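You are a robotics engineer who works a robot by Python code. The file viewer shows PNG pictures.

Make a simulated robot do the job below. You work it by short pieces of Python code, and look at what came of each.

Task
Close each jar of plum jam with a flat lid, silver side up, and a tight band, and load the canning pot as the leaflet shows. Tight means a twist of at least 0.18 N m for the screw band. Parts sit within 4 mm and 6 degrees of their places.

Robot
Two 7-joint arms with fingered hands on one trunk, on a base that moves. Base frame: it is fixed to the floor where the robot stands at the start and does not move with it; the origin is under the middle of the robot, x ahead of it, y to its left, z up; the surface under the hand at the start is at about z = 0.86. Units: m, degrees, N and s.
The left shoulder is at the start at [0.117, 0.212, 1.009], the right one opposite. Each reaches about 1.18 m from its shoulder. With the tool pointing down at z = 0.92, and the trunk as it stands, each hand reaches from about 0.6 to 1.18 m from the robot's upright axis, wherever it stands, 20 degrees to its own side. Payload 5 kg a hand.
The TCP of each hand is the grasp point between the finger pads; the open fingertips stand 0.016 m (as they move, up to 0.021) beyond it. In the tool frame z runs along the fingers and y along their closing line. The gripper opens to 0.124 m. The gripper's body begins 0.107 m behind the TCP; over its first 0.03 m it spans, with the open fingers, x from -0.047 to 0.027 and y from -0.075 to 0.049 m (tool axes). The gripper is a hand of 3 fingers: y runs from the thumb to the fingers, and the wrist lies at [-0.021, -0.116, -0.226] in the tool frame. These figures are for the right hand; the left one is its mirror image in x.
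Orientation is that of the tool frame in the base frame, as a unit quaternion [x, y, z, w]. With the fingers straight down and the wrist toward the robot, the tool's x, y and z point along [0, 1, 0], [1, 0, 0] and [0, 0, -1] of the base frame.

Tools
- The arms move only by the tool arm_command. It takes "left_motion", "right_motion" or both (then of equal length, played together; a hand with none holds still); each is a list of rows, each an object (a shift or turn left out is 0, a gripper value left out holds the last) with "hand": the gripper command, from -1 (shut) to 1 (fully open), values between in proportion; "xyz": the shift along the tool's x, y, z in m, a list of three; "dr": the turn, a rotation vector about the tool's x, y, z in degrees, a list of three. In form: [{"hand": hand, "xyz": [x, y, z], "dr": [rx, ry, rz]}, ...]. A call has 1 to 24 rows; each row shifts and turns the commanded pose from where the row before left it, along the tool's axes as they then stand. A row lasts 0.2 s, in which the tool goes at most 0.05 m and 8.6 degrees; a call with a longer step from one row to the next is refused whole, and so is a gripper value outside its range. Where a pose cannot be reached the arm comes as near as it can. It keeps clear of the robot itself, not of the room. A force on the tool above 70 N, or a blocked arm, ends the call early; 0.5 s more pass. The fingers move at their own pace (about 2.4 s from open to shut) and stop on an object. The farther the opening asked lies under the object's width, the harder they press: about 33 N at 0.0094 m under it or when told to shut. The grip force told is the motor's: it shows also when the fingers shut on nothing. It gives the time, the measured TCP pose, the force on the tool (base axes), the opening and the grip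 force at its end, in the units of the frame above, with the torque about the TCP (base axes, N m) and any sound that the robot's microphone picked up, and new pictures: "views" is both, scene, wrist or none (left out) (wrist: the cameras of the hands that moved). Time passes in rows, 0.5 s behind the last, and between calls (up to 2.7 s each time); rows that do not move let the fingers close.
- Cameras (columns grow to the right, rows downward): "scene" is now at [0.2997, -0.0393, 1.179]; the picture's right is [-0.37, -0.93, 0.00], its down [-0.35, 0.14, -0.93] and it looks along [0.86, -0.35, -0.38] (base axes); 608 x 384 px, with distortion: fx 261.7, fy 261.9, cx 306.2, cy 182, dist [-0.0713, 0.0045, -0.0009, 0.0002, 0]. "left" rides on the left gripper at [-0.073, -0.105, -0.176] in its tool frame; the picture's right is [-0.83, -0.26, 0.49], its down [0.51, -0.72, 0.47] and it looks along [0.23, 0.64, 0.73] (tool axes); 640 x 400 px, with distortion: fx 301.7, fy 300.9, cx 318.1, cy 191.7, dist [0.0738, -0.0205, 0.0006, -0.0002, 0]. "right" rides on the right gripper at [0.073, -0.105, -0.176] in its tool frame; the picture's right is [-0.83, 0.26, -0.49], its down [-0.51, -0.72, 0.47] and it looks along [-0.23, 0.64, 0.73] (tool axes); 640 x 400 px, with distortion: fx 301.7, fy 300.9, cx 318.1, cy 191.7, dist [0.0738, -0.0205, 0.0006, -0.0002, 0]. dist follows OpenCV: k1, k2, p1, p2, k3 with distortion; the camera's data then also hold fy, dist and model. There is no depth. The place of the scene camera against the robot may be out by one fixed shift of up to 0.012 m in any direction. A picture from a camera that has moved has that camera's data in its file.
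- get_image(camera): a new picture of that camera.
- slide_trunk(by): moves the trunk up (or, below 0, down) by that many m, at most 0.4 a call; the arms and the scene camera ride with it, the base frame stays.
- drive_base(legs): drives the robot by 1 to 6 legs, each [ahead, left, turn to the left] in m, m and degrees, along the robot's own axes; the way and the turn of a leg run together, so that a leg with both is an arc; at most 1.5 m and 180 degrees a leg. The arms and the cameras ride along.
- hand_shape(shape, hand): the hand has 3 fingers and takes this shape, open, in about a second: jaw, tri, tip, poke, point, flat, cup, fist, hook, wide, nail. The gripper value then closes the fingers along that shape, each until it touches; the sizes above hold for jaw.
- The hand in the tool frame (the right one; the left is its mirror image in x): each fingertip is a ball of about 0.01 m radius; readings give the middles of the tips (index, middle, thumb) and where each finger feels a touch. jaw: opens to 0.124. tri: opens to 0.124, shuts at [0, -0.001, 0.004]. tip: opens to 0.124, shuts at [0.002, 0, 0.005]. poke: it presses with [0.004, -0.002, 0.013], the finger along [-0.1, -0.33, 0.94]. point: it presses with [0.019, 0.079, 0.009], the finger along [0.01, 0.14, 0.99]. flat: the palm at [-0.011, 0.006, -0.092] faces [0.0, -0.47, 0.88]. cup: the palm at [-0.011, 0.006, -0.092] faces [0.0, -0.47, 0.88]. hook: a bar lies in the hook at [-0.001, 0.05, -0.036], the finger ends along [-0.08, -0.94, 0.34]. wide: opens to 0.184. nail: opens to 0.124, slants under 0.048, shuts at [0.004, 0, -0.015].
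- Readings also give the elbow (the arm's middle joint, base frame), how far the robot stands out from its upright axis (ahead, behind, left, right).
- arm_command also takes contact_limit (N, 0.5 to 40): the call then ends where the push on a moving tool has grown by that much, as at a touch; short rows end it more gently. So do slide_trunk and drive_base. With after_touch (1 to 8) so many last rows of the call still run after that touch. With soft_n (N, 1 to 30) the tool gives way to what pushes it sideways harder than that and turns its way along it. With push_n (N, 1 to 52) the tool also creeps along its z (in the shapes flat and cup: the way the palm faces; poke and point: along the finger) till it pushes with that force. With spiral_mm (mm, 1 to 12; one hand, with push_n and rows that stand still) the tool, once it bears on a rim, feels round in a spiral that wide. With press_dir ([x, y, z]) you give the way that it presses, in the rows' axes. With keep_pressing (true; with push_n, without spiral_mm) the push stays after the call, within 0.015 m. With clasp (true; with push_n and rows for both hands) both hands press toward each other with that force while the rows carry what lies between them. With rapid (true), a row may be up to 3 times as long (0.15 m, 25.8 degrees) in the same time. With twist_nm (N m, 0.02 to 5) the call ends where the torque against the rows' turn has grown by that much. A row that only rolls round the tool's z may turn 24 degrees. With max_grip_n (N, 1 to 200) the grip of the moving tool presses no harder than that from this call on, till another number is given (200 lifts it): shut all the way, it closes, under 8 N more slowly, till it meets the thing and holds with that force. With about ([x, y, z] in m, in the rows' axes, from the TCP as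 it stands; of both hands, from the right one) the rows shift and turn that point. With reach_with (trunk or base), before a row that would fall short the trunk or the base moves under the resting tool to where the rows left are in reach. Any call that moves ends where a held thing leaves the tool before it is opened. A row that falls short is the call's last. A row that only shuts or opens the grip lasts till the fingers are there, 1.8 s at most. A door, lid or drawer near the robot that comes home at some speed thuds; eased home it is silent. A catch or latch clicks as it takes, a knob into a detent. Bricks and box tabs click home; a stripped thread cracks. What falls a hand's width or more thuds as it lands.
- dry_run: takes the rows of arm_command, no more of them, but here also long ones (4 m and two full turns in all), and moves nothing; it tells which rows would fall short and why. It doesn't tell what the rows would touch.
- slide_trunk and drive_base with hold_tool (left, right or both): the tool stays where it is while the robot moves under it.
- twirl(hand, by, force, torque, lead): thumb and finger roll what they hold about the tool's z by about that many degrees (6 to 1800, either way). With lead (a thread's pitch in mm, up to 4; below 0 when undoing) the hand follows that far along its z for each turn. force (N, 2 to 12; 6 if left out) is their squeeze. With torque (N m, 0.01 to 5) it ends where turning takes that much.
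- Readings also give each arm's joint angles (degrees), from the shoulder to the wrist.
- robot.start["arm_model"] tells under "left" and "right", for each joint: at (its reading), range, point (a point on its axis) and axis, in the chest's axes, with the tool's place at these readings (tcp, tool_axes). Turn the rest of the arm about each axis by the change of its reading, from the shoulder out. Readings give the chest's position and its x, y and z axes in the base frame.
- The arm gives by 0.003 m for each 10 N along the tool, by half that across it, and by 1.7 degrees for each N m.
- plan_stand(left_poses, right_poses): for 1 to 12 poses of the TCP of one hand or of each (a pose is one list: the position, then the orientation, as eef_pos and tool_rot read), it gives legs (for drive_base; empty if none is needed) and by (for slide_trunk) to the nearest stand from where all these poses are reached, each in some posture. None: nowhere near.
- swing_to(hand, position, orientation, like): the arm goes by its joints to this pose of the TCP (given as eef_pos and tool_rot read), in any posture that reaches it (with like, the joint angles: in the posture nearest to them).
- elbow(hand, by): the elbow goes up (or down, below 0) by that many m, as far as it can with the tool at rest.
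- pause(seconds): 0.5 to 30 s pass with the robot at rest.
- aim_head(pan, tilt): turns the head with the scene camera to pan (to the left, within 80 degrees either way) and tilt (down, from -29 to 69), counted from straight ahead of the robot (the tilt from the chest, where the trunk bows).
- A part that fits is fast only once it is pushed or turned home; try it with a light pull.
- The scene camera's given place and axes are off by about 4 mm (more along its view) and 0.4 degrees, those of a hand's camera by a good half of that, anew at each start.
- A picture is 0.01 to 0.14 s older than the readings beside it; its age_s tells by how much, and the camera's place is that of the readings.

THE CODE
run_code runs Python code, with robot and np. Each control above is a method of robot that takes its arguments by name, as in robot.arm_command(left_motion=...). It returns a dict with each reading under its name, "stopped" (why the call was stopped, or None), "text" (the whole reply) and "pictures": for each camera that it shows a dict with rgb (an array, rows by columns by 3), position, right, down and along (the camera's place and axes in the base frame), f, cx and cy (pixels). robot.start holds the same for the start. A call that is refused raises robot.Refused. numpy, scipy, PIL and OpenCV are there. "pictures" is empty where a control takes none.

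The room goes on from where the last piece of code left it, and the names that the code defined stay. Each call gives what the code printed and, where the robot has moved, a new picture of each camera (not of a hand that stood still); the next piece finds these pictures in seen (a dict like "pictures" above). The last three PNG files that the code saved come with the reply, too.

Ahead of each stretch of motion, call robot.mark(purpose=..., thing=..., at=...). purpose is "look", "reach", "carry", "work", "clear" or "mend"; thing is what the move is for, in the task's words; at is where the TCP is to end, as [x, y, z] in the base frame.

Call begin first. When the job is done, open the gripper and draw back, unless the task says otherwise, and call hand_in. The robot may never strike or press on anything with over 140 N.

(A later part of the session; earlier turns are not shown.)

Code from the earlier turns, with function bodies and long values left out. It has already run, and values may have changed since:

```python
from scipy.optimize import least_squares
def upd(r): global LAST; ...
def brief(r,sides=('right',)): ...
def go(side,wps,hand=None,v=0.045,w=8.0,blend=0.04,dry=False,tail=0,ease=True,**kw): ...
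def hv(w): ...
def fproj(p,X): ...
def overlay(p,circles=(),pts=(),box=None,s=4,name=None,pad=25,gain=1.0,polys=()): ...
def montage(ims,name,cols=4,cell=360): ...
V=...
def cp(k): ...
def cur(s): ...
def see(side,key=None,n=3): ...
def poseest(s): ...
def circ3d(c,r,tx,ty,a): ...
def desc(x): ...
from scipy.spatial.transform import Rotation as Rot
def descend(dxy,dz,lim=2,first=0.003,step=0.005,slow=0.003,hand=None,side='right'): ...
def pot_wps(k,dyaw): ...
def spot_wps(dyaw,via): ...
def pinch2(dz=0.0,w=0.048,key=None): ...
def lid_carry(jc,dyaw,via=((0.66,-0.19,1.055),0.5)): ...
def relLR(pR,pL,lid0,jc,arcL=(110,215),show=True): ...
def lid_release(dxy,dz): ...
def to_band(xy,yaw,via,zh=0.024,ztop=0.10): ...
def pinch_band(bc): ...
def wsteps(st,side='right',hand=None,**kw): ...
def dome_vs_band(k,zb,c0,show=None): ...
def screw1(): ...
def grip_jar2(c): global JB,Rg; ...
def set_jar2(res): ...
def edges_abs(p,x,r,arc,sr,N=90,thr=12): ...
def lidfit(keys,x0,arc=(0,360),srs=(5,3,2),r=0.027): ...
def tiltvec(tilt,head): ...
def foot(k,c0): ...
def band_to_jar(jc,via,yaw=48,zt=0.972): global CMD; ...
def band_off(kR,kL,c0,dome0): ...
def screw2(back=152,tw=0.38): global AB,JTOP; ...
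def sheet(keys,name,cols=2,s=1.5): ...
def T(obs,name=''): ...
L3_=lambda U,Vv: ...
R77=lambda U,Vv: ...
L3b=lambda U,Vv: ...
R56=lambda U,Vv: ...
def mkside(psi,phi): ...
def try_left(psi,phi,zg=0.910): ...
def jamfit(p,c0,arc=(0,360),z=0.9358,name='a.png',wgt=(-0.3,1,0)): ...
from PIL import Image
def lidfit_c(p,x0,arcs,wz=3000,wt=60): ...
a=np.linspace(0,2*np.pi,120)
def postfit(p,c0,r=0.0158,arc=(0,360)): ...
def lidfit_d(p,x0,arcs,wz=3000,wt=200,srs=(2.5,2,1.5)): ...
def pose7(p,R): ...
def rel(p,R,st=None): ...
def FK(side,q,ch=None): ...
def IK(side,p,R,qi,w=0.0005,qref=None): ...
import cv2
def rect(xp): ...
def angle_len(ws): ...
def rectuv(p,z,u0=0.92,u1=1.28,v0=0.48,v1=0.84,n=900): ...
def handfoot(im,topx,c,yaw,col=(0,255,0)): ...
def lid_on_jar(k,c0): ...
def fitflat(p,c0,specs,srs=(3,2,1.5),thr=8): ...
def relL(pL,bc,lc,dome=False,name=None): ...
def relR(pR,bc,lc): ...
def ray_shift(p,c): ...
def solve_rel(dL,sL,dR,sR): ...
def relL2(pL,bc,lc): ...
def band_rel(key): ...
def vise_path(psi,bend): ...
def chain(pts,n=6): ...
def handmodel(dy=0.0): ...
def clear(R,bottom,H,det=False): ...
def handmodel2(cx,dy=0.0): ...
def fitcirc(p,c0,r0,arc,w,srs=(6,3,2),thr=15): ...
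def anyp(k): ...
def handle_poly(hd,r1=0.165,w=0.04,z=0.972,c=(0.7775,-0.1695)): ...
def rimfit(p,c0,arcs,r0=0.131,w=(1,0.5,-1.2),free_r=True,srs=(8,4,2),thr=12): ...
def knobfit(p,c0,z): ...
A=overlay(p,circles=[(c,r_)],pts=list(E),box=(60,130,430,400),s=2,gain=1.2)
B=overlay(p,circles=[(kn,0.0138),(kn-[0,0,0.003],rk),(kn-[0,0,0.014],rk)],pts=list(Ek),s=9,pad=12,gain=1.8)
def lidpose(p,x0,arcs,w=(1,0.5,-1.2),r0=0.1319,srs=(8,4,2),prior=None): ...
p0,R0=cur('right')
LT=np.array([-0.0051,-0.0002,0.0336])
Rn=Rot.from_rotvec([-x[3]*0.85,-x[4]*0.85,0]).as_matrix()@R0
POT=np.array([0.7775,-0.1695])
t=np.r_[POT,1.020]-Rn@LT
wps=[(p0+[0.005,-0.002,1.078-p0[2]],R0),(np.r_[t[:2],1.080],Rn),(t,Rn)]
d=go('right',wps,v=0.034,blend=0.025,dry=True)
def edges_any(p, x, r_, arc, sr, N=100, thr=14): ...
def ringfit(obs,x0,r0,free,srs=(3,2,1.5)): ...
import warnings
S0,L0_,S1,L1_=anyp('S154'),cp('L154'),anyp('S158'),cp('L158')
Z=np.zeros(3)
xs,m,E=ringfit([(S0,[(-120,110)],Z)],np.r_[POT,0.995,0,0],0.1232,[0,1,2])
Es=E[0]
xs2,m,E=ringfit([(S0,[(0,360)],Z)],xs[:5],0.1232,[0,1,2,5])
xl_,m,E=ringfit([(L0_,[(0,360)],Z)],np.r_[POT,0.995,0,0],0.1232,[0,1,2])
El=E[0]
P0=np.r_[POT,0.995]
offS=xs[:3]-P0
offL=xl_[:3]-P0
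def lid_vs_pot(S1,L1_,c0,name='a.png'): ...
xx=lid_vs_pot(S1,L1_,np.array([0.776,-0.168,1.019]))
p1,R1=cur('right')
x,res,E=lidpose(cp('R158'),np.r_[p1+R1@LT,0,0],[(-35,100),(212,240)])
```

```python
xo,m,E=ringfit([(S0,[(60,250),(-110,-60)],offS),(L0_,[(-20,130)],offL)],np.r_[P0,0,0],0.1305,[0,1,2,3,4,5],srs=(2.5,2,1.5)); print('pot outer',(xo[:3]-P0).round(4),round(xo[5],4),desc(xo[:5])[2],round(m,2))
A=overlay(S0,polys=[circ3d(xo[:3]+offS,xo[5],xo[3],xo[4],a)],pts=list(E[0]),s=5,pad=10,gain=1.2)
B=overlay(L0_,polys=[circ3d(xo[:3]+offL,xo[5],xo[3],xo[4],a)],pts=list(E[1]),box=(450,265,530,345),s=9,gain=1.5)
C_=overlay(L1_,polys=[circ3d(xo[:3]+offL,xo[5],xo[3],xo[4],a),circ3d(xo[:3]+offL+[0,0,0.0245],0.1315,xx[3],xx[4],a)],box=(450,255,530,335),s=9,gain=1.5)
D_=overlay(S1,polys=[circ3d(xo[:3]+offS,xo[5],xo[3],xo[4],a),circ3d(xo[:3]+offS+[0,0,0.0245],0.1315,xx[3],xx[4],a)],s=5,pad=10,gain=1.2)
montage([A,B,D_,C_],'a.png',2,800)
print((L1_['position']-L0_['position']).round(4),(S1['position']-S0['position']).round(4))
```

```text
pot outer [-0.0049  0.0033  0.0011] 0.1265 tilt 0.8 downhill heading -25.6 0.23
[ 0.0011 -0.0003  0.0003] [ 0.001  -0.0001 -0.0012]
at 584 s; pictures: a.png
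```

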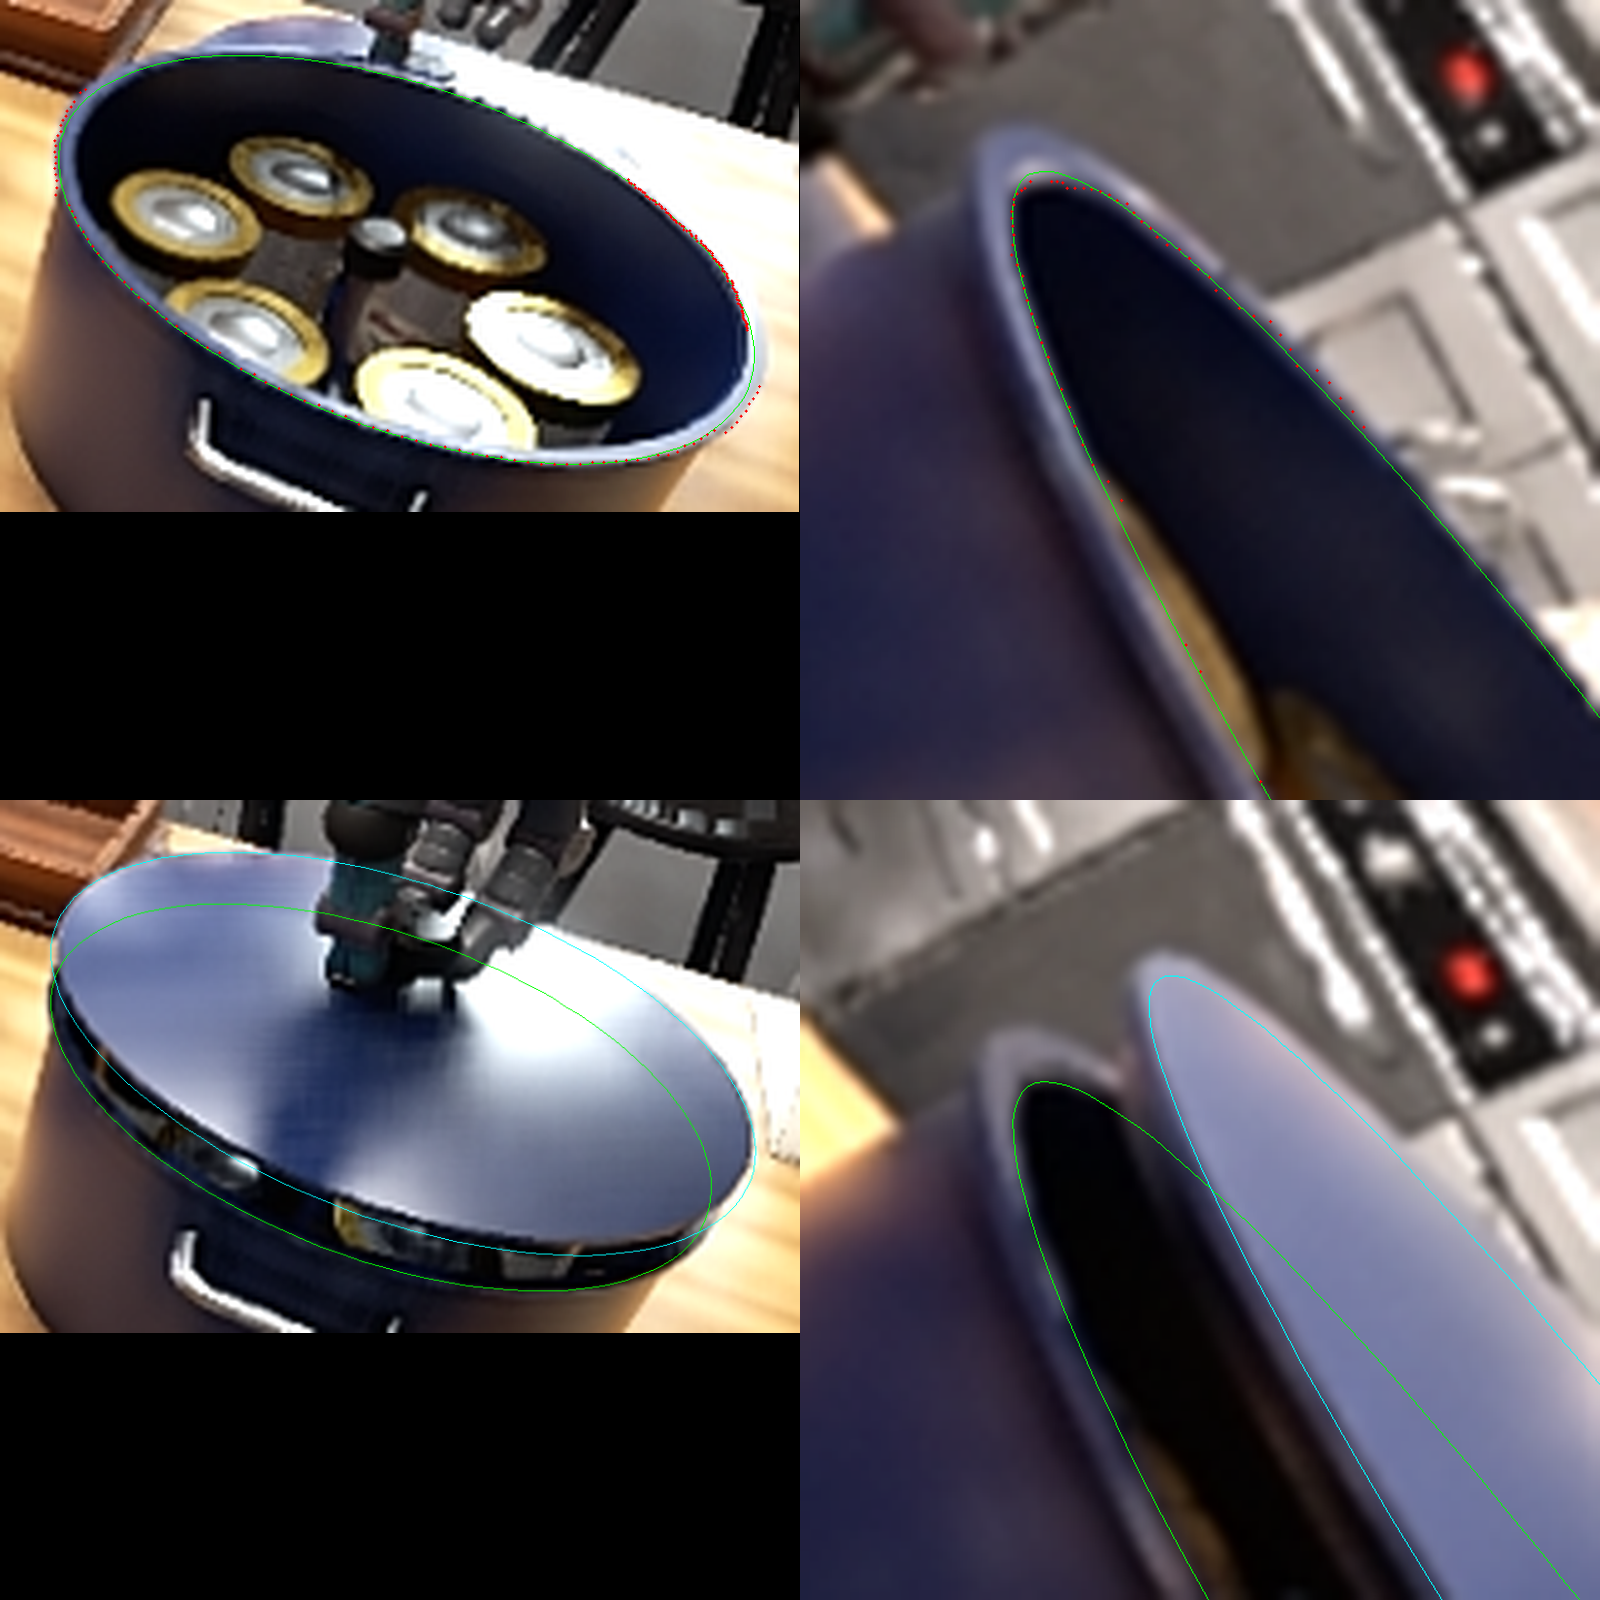

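```python
def tangent_strip(p,side,zc=(0.975,1.035),half=0.02,n=600,r0=0.131):
    c=np.array(p['position']); d=P0[:2]-c[:2]; D=np.linalg.norm(d); az=np.arctan2(d[1],d[0])+side*np.arcsin(r0/D); L=np.sqrt(D*D-r0*r0)
    e=np.array([np.cos(az),np.sin(az)]); nn=np.array([-e[1],e[0]])*side; T_=c[:2]+e*L
    W,Zz=np.meshgrid(np.linspace(-half,half,int(n*2*half/(zc[1]-zc[0]))),np.linspace(zc[1],zc[0],n))
    X=np.stack([T_[0]+nn[0]*W,T_[1]+nn[1]*W,Zz],-1).reshape(-1,3); uv=fproj(p,X).reshape(*W.shape,2).astype(np.float32)
    im=cv2.remap(p['rgb'],uv[...,0],uv[...,1],cv2.INTER_CUBIC); im=np.clip(255*(im/255.)**0.65,0,255).astype(np.uint8).copy()
    for w in np.arange(-0.015,0.0151,0.005):
        c_=int((w+half)/(2*half)*(W.shape[1]-1)); im[::6,c_]=(0,255,0); cv2.putText(im,'%d'%round(w*1000),(c_-8,14),0,0.45,(255,0,0),1)
    print('outward normal',nn.round(2)); return im
Image.fromarray(np.hstack([tangent_strip(L1_,1),tangent_strip(S1,1),tangent_strip(S1,-1)])).resize((1800,900),Image.BICUBIC).save('a.png')
```

```text
outward normal [0.78 0.63]
outward normal [0.13 0.99]
outward normal [-0.59 -0.81]
at 584 s; pictures: a.png
```

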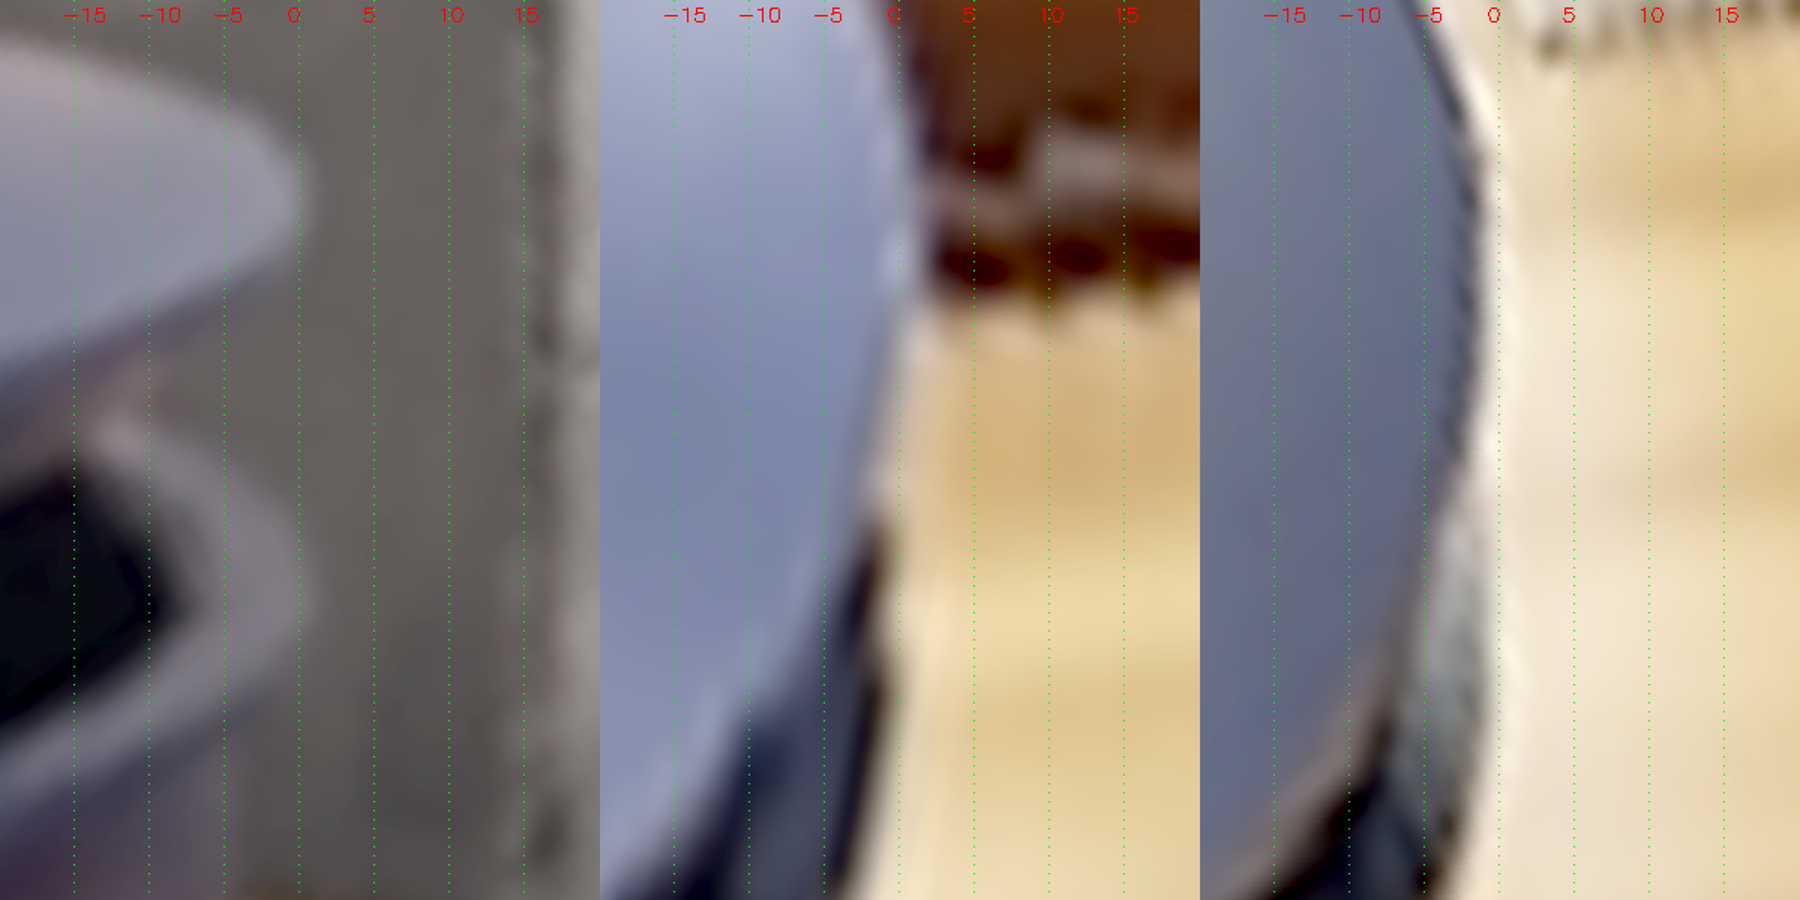

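```python
r=wsteps([[-0.001,-0.001,-0.004],[0,0,-0.006],[0,0,-0.004]])
pS=see('scene','S159',n=6); pL=see('left','L159',n=5); S1,L1_=anyp('S159'),cp('L159')
Image.fromarray(np.hstack([tangent_strip(L1_,1),tangent_strip(S1,1),tangent_strip(S1,-1)])).resize((1800,900),Image.BICUBIC).save('a.png'); p1,R1=cur('right'); print((p1+R1@LT).round(4))
```

```text
t 584.7 stopped: None
  right [ 0.7775 -0.1667  1.0364] yaw -44.8 tilt 1.3 F [0.4, -0.5, -3.9] T [0.06, -0.03, -0.01] w 0.0259 gf 20.1
     tips [[0.01, 0.0208, 0.0058], [-0.0157, 0.0213, 0.0049], [0.0011, -0.0254, 0.0028]] q [153.3, 37.7, -115.2, 111.3, -103.3, 92.7, -66.5] elb [0.4754, -0.4747, 1.3507]
  | right_touch: [[0.004, 0.0147, 0.0047], [-0.0145, 0.0144, 0.0049], [-0.0014, -0.0181, 0.004]]
  | right joints allow a turn about the tool's z of: [250.0, -90.0]
outward normal [0.78 0.63]
outward normal [0.13 0.99]
outward normal [-0.59 -0.81]
[ 0.7742 -0.17    1.0039]
at 585 s; pictures: scene, right, a.png
```

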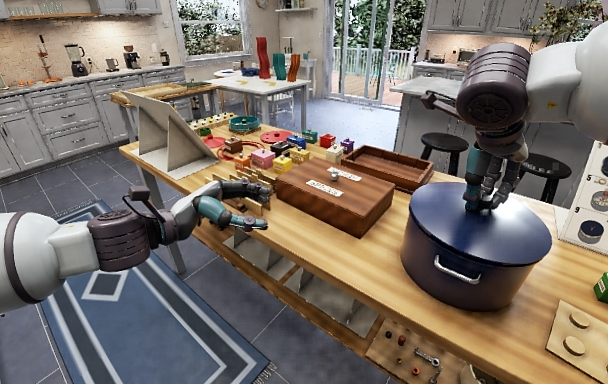

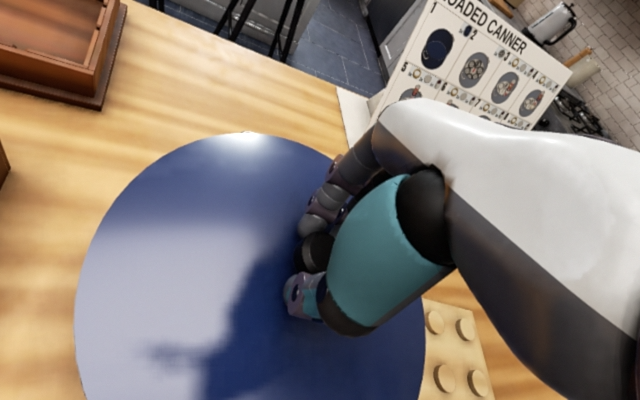

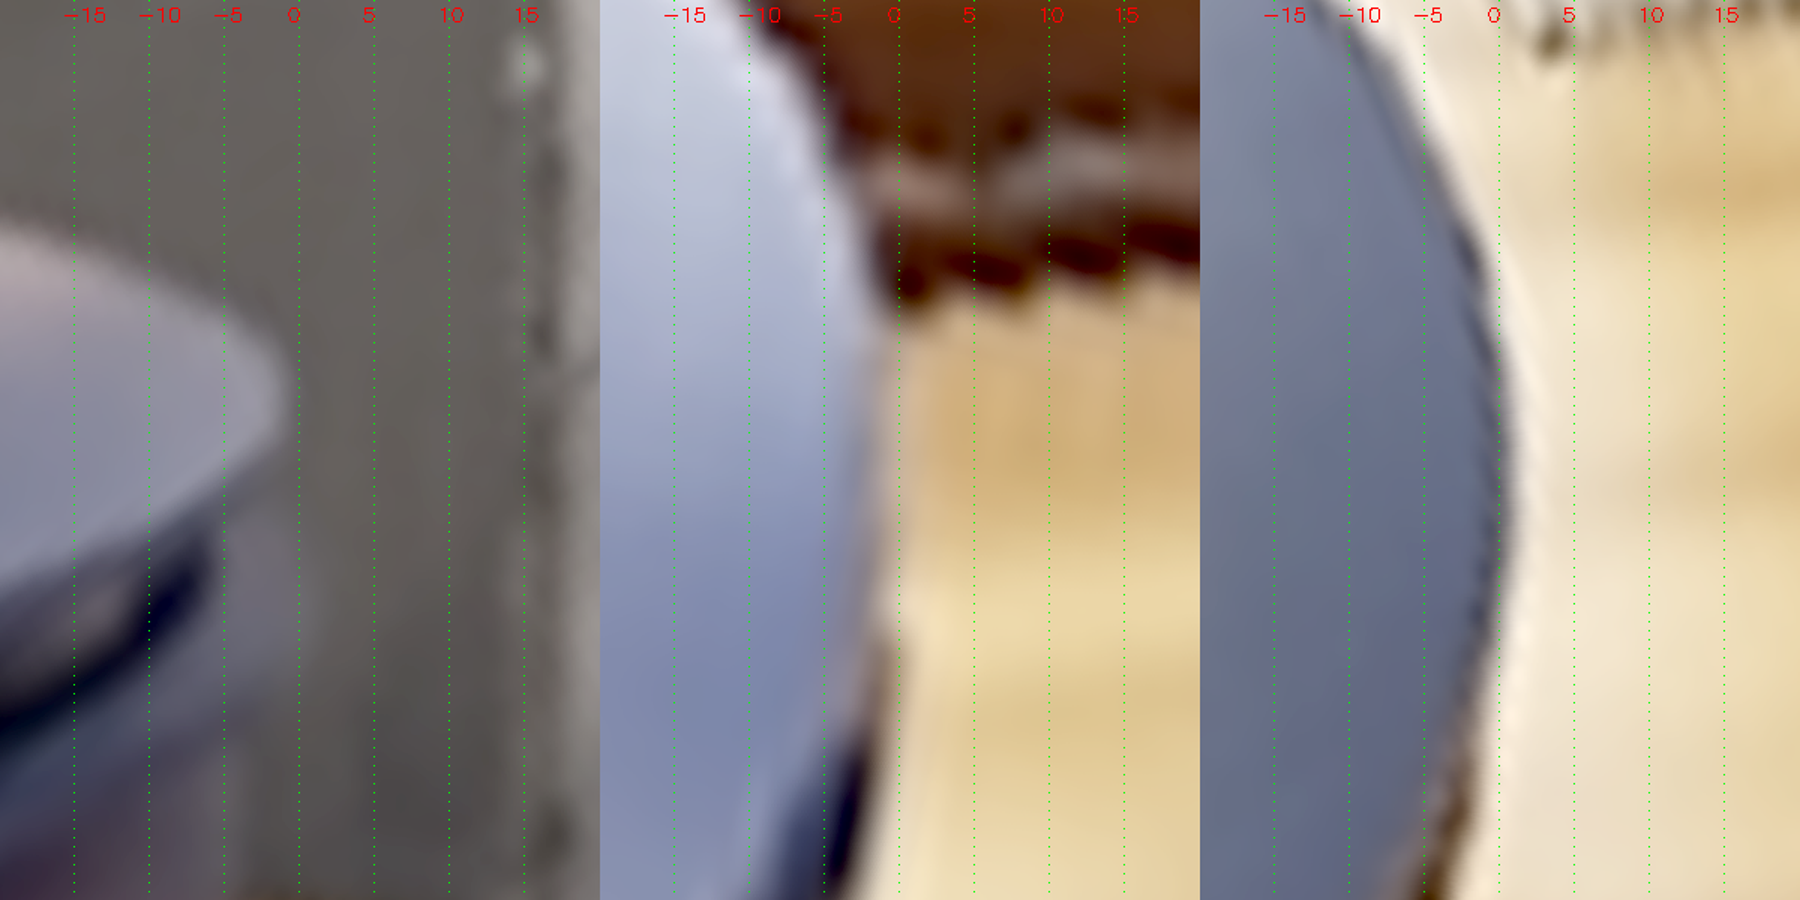

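```python
print(cur('right'), cur('left'))
```

```text
(array([ 0.7782658 , -0.16597513,  1.03737395]), array([[ 0.70444415,  0.7096926 , -0.00973903],
       [ 0.70953141, -0.70449934, -0.01567987],
       [-0.01798903,  0.00413544, -0.99982963]])) (array([0.67631375, 0.25610231, 0.99886698]), array([[-0.08877108,  0.91852417,  0.38527009],
       [ 0.21277927,  0.3953559 , -0.89354277],
       [-0.97305944,  0.00265673, -0.23053908]]))
at 585 s; pictures: none, as the robot has not moved
```

```python
robot.mark(purpose='carry', thing='pot lid', at=[0.779,-0.166,1.025])
r=descend(np.array([0.0015,0.0007]),0.017,lim=5)
see('scene','S160'); see('left','L160')
S1,L1_=anyp('S160'),cp('L160')
ims=[tangent_strip(L1_,1),tangent_strip(S1,1),tangent_strip(S1,-1)]
from PIL import Image
Image.fromarray(np.hstack(ims)).save('strips.png')
```

```text
t 586.3 stopped: stopped in row 5 (right hand): the force on the tool changed by as much as was asked; the commanded pose now lies on the row's line, as far along as the tool got
  right [ 0.781  -0.1654  1.0278] yaw -44.8 tilt 1.3 F [0.0, 0.1, -1.4] T [0.06, -0.02, -0.01] w 0.0254 gf 19.7
     tips [[0.01, 0.0208, 0.0058], [-0.0157, 0.0213, 0.0049], [0.0009, -0.0252, 0.0043]] q [152.4, 37.5, -115.3, 111.1, -104.0, 92.4, -66.1] elb [0.4769, -0.4788, 1.3436]
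  | right_touch: [[0.0042, 0.0149, 0.0051], [-0.0147, 0.0151, 0.0042], [-0.0018, -0.0179, 0.0037]]
  | right joints allow a turn about the tool's z of: [250.0, -90.0]
  | stopped in row 5 (right hand): the force on the tool changed by as much as was asked; the commanded pose now lies on the row's line, as far along as the tool got
outward normal [0.78 0.63]
outward normal [0.13 0.99]
outward normal [-0.59 -0.81]
at 586 s; pictures: scene, right, strips.png
```

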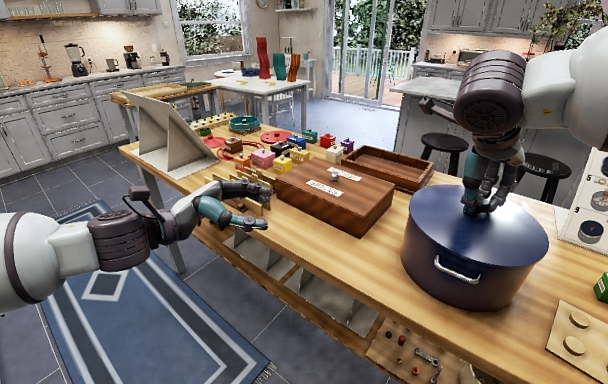

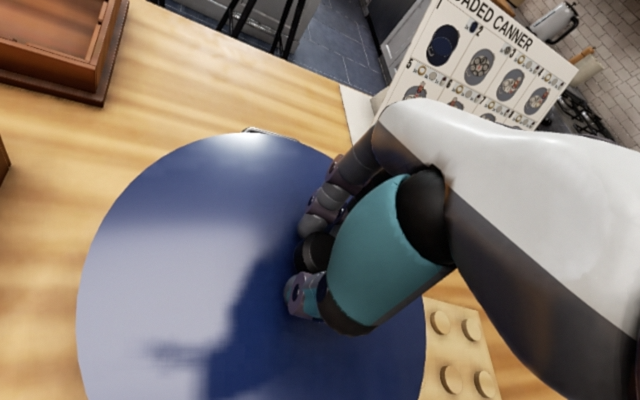

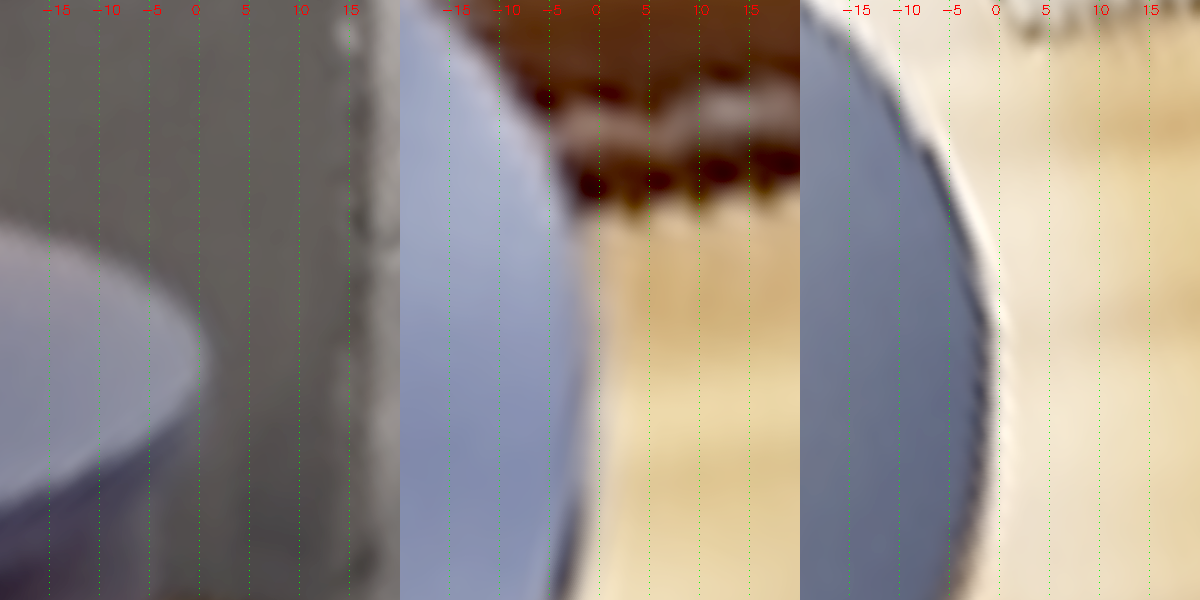

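```python
def crop(p,X,half=110,s=4):
    uv=fproj(p,np.array([X]))[0]; u,v=int(uv[0]),int(uv[1])
    im=p['rgb'][max(0,v-half):v+half,max(0,u-half):u+half]
    im=cv2.resize(im,None,fx=s,fy=s,interpolation=cv2.INTER_CUBIC)
    return np.clip(255*(im/255.)**0.6,0,255).astype(np.uint8)
Image.fromarray(crop(L1_,[0.7775,-0.1695,0.98],130,4)).save('a.png')
Image.fromarray(crop(S1,[0.7775,-0.1695,0.97],95,5)).save('b.png')
```

```text
at 586 s; pictures: a.png, b.png
```

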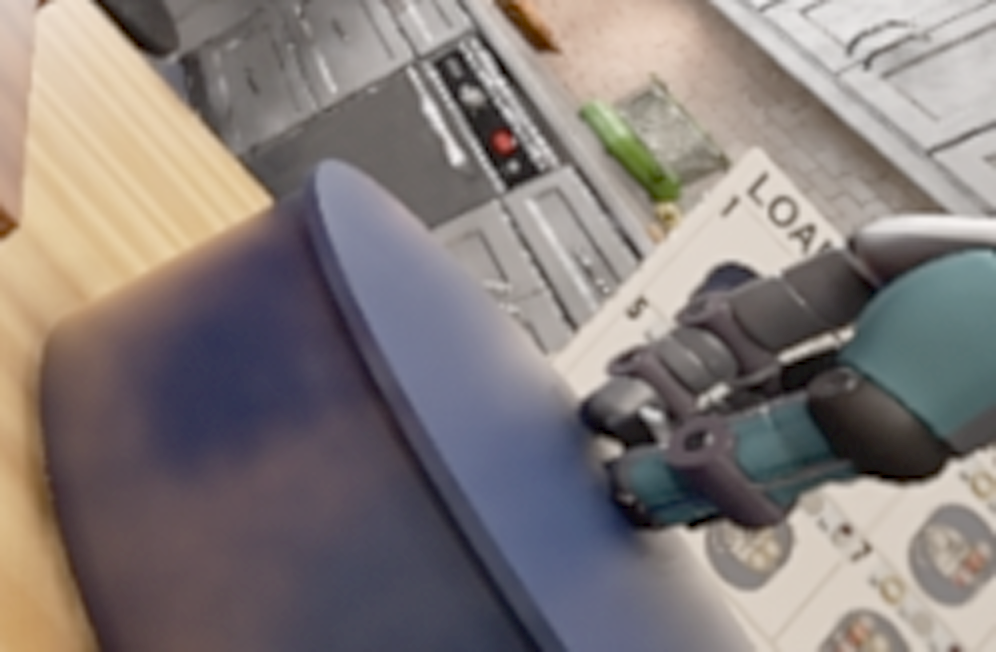

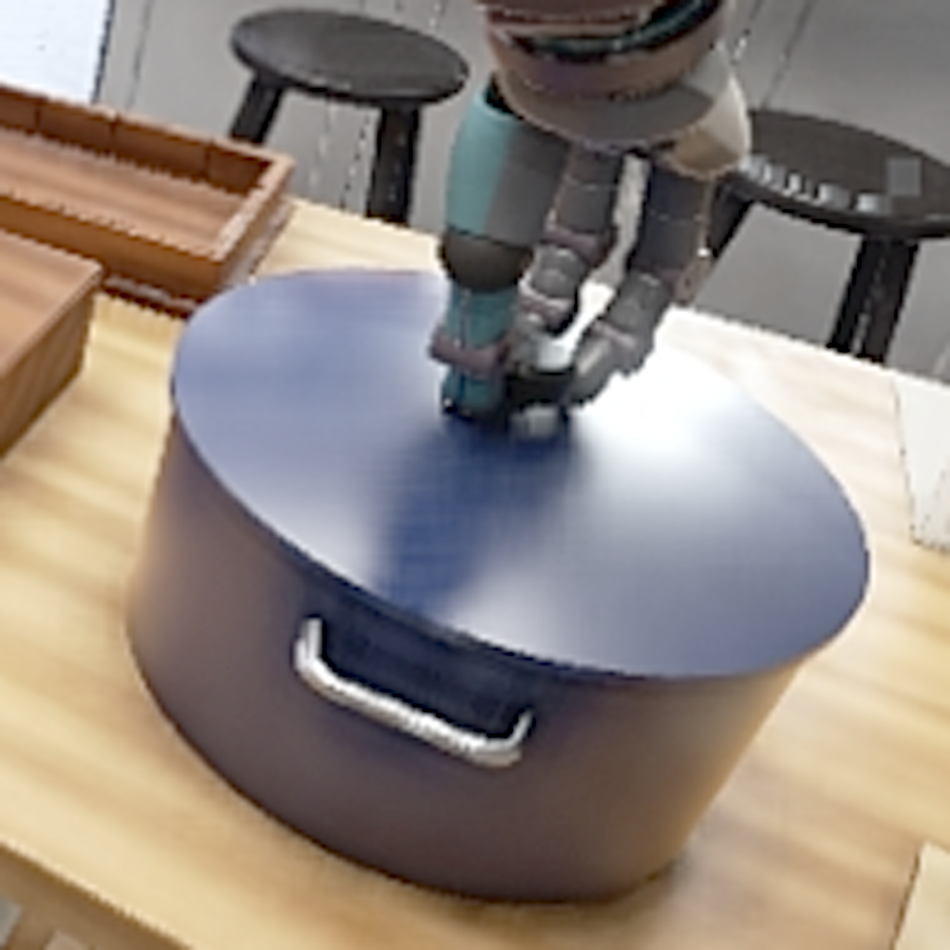

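```python
print(P0, offS, offL)
xx=lid_vs_pot(S1,L1_,np.array([P0[0],P0[1],0.998]))
```

```text
[ 0.7775 -0.1695  0.995 ] [-0.00238527  0.00020964 -0.00145037] [ 0.00066236 -0.00372138 -0.00044752]
lid-pot [0.0027 0.0003 0.0031] r 0.1311 tilt 0.4 downhill heading -112.6 0.24
at 586 s; pictures: a.png
```

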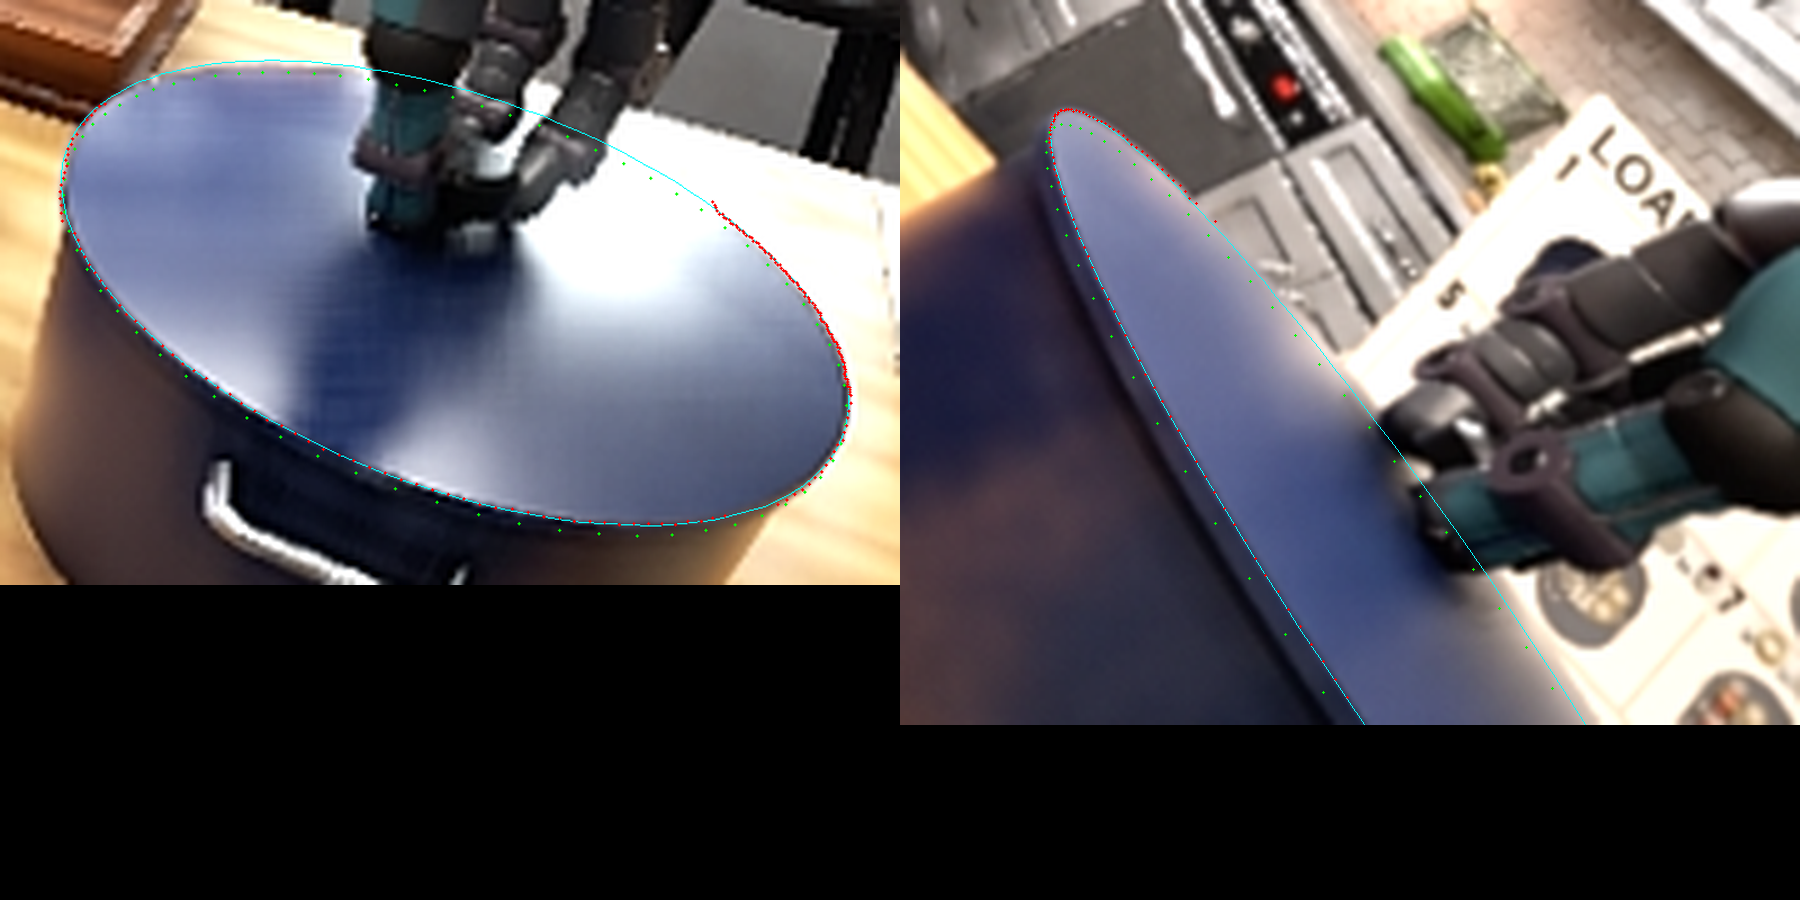

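```python
ks=[k for k in V if k[1:].isdigit() and int(k[1:])>=150]; print(ks)
Ls=[k for k in ks if k[0]=='L']; Ss=[k for k in ks if k[0]=='S']
ims=[tangent_strip(cp(k),1) for k in Ls[-4:]]
Image.fromarray(np.hstack(ims)).save('a.png')
ims=[tangent_strip(anyp(k),s) for k in ['S154',Ss[-1]] for s in (1,-1)]
Image.fromarray(np.hstack(ims)).save('b.png'); print(Ls[-4:])
```

```text
['R150', 'S150', 'R151', 'R152', 'R153', 'R154', 'S154', 'L154', 'R155', 'R156', 'R157', 'R158', 'S158', 'L158', 'S159', 'L159', 'S160', 'L160']
outward normal [0.77 0.63]
outward normal [0.78 0.63]
outward normal [0.78 0.63]
outward normal [0.78 0.63]
outward normal [0.13 0.99]
outward normal [-0.59 -0.81]
outward normal [0.13 0.99]
outward normal [-0.59 -0.81]
['L154', 'L158', 'L159', 'L160']
at 586 s; pictures: a.png, b.png
```

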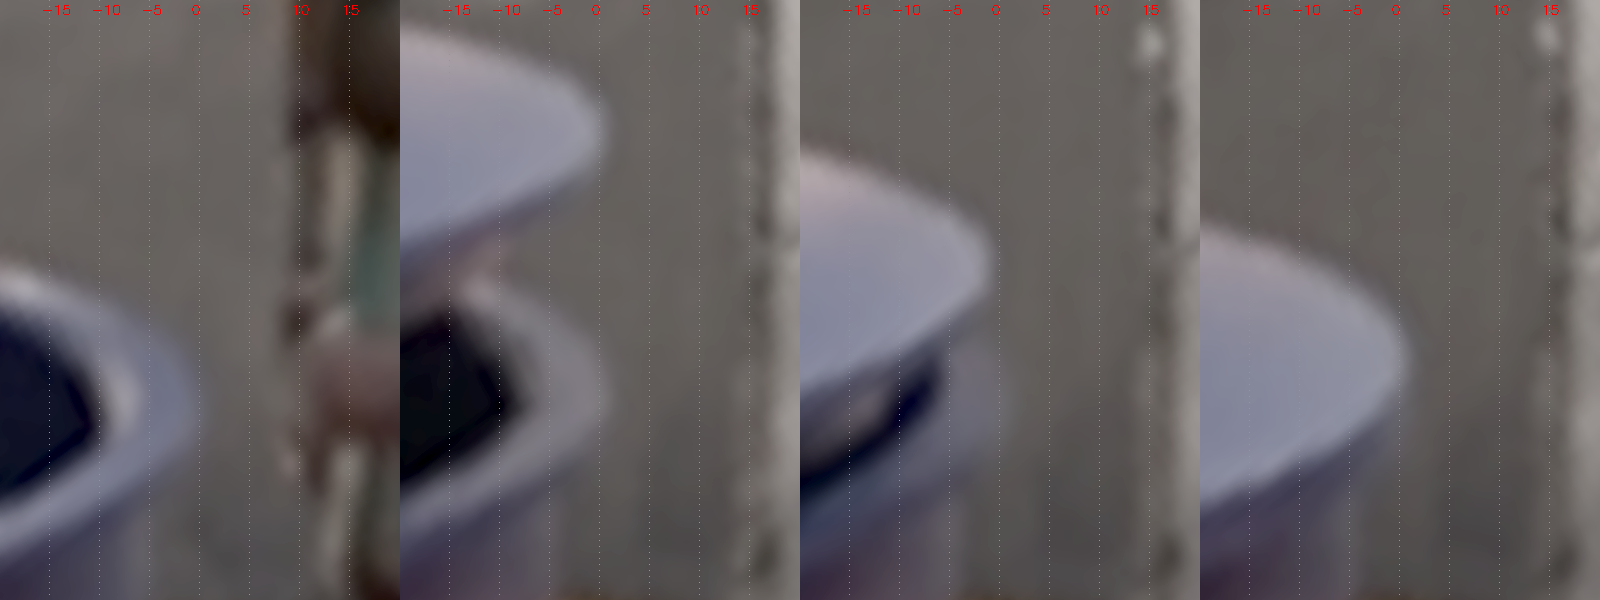

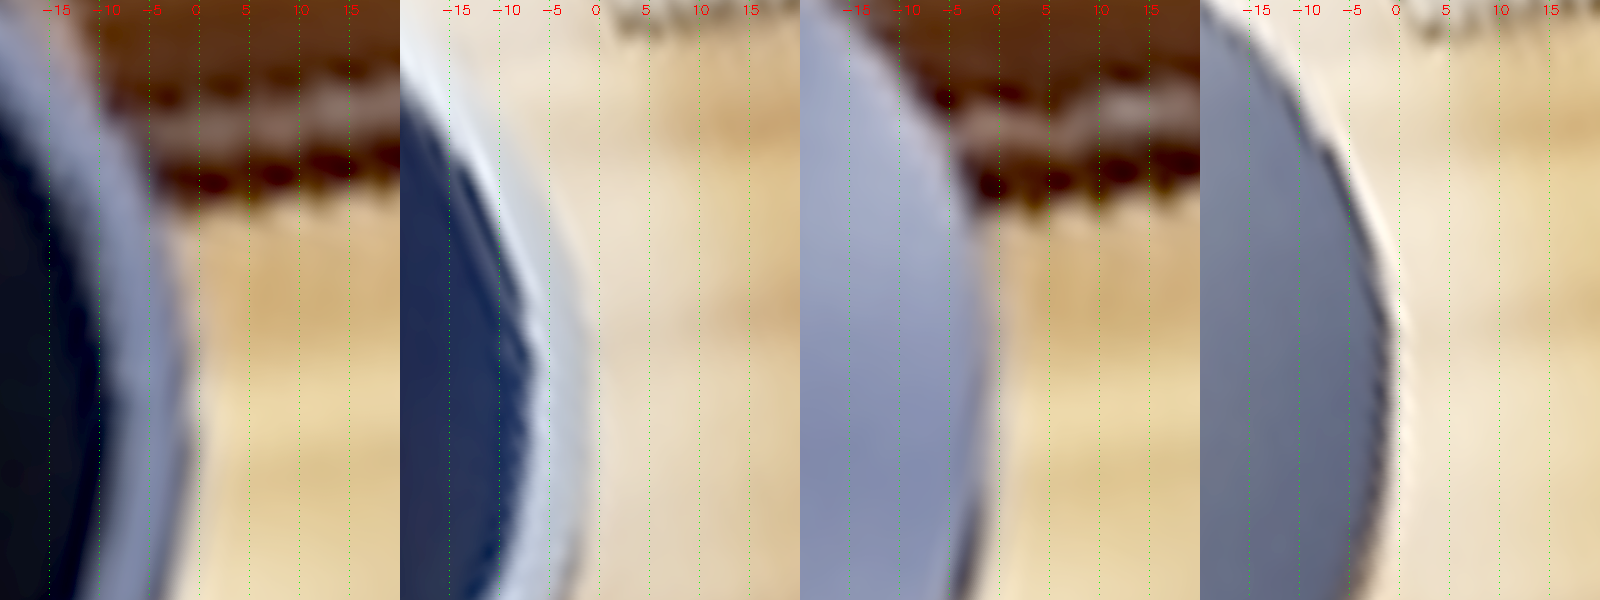

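```python
p0,R0=cur('right')
end=np.array([0.66,-0.29,1.15])
d=go('right',[(p0+[0,0,0.07],R0),(end,R0)],dry=True)
```

```text
7 rows
every row is in reach
right fingertips at the last pose, as now bent (base frame): [[0.679, -0.299, 1.143], [0.661, -0.317, 1.144], [0.641, -0.273, 1.144]]
at 586 s; pictures: scene
```

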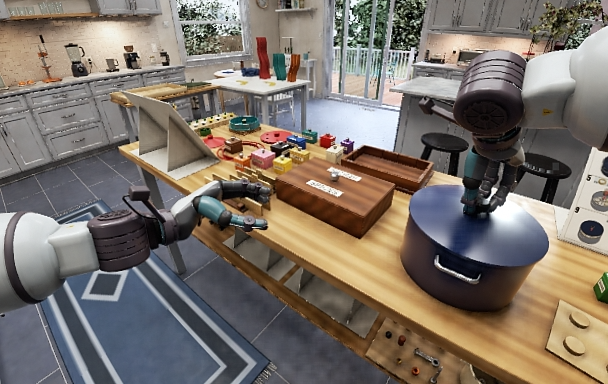

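```python
robot.mark(purpose='clear', thing='pot lid', at=end.tolist())
r=upd(robot.arm_command(right_motion=[{'hand':hv(0.07)}])); brief(r)
if r['right_gripper_width']>0.055:
    p0,R0=cur('right')
    r=go('right',[(p0+[0,0,0.08],R0),(end,R0)]); brief(r)
see('scene','S161'); see('left','L161'); see('right','R161')
S1,L1_=anyp('S161'),cp('L161')
ims=[tangent_strip(L1_,1),tangent_strip(S1,1),tangent_strip(S1,-1)]
Image.fromarray(np.hstack(ims)).save('strips.png')
Image.fromarray(crop(L1_,[0.7775,-0.1695,0.98],130,4)).save('a.png')
Image.fromarray(cv2.resize(S1['rgb'],None,fx=3,fy=3,interpolation=cv2.INTER_CUBIC)).save('b.png')
```

```text
t 588.0 stopped: None
  right [ 0.7791 -0.1658  1.0277] yaw -44.7 tilt 1.3 F [0.7, 0.4, 0.2] T [0.01, 0.02, -0.02] w 0.0681 gf 0.0
     tips [[0.0081, 0.0439, 0.0058], [-0.0162, 0.0453, 0.0044], [0.0001, -0.0449, 0.0041]] q [152.5, 37.6, -115.3, 111.3, -104.1, 92.4, -66.0] elb [0.4769, -0.4788, 1.3436]
  | left_mean force: [-0.09, 0.12, 0.11]
  | right_mean force: [0.44, 0.21, -0.22]
  | right joints allow a turn about the tool's z of: [250.0, -90.0]
t 589.9 stopped: None
  right [ 0.6575 -0.2901  1.1489] yaw -44.8 tilt 1.0 F [0.2, -0.8, -0.4] T [0.01, 0.02, -0.01] w 0.0682 gf 0.0
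     tips [[0.0081, 0.0439, 0.0058], [-0.0162, 0.0453, 0.0044], [0.0001, -0.0449, 0.0041]] q [160.7, 59.1, -104.0, 125.1, -99.7, 106.4, -77.6] elb [0.3486, -0.6027, 1.3217]
  | right joints allow a turn about the tool's z of: [40.0, -80.0]
outward normal [0.77 0.63]
outward normal [0.13 0.99]
outward normal [-0.59 -0.81]
at 590 s; pictures: scene, right, strips.png, a.png, b.png
```

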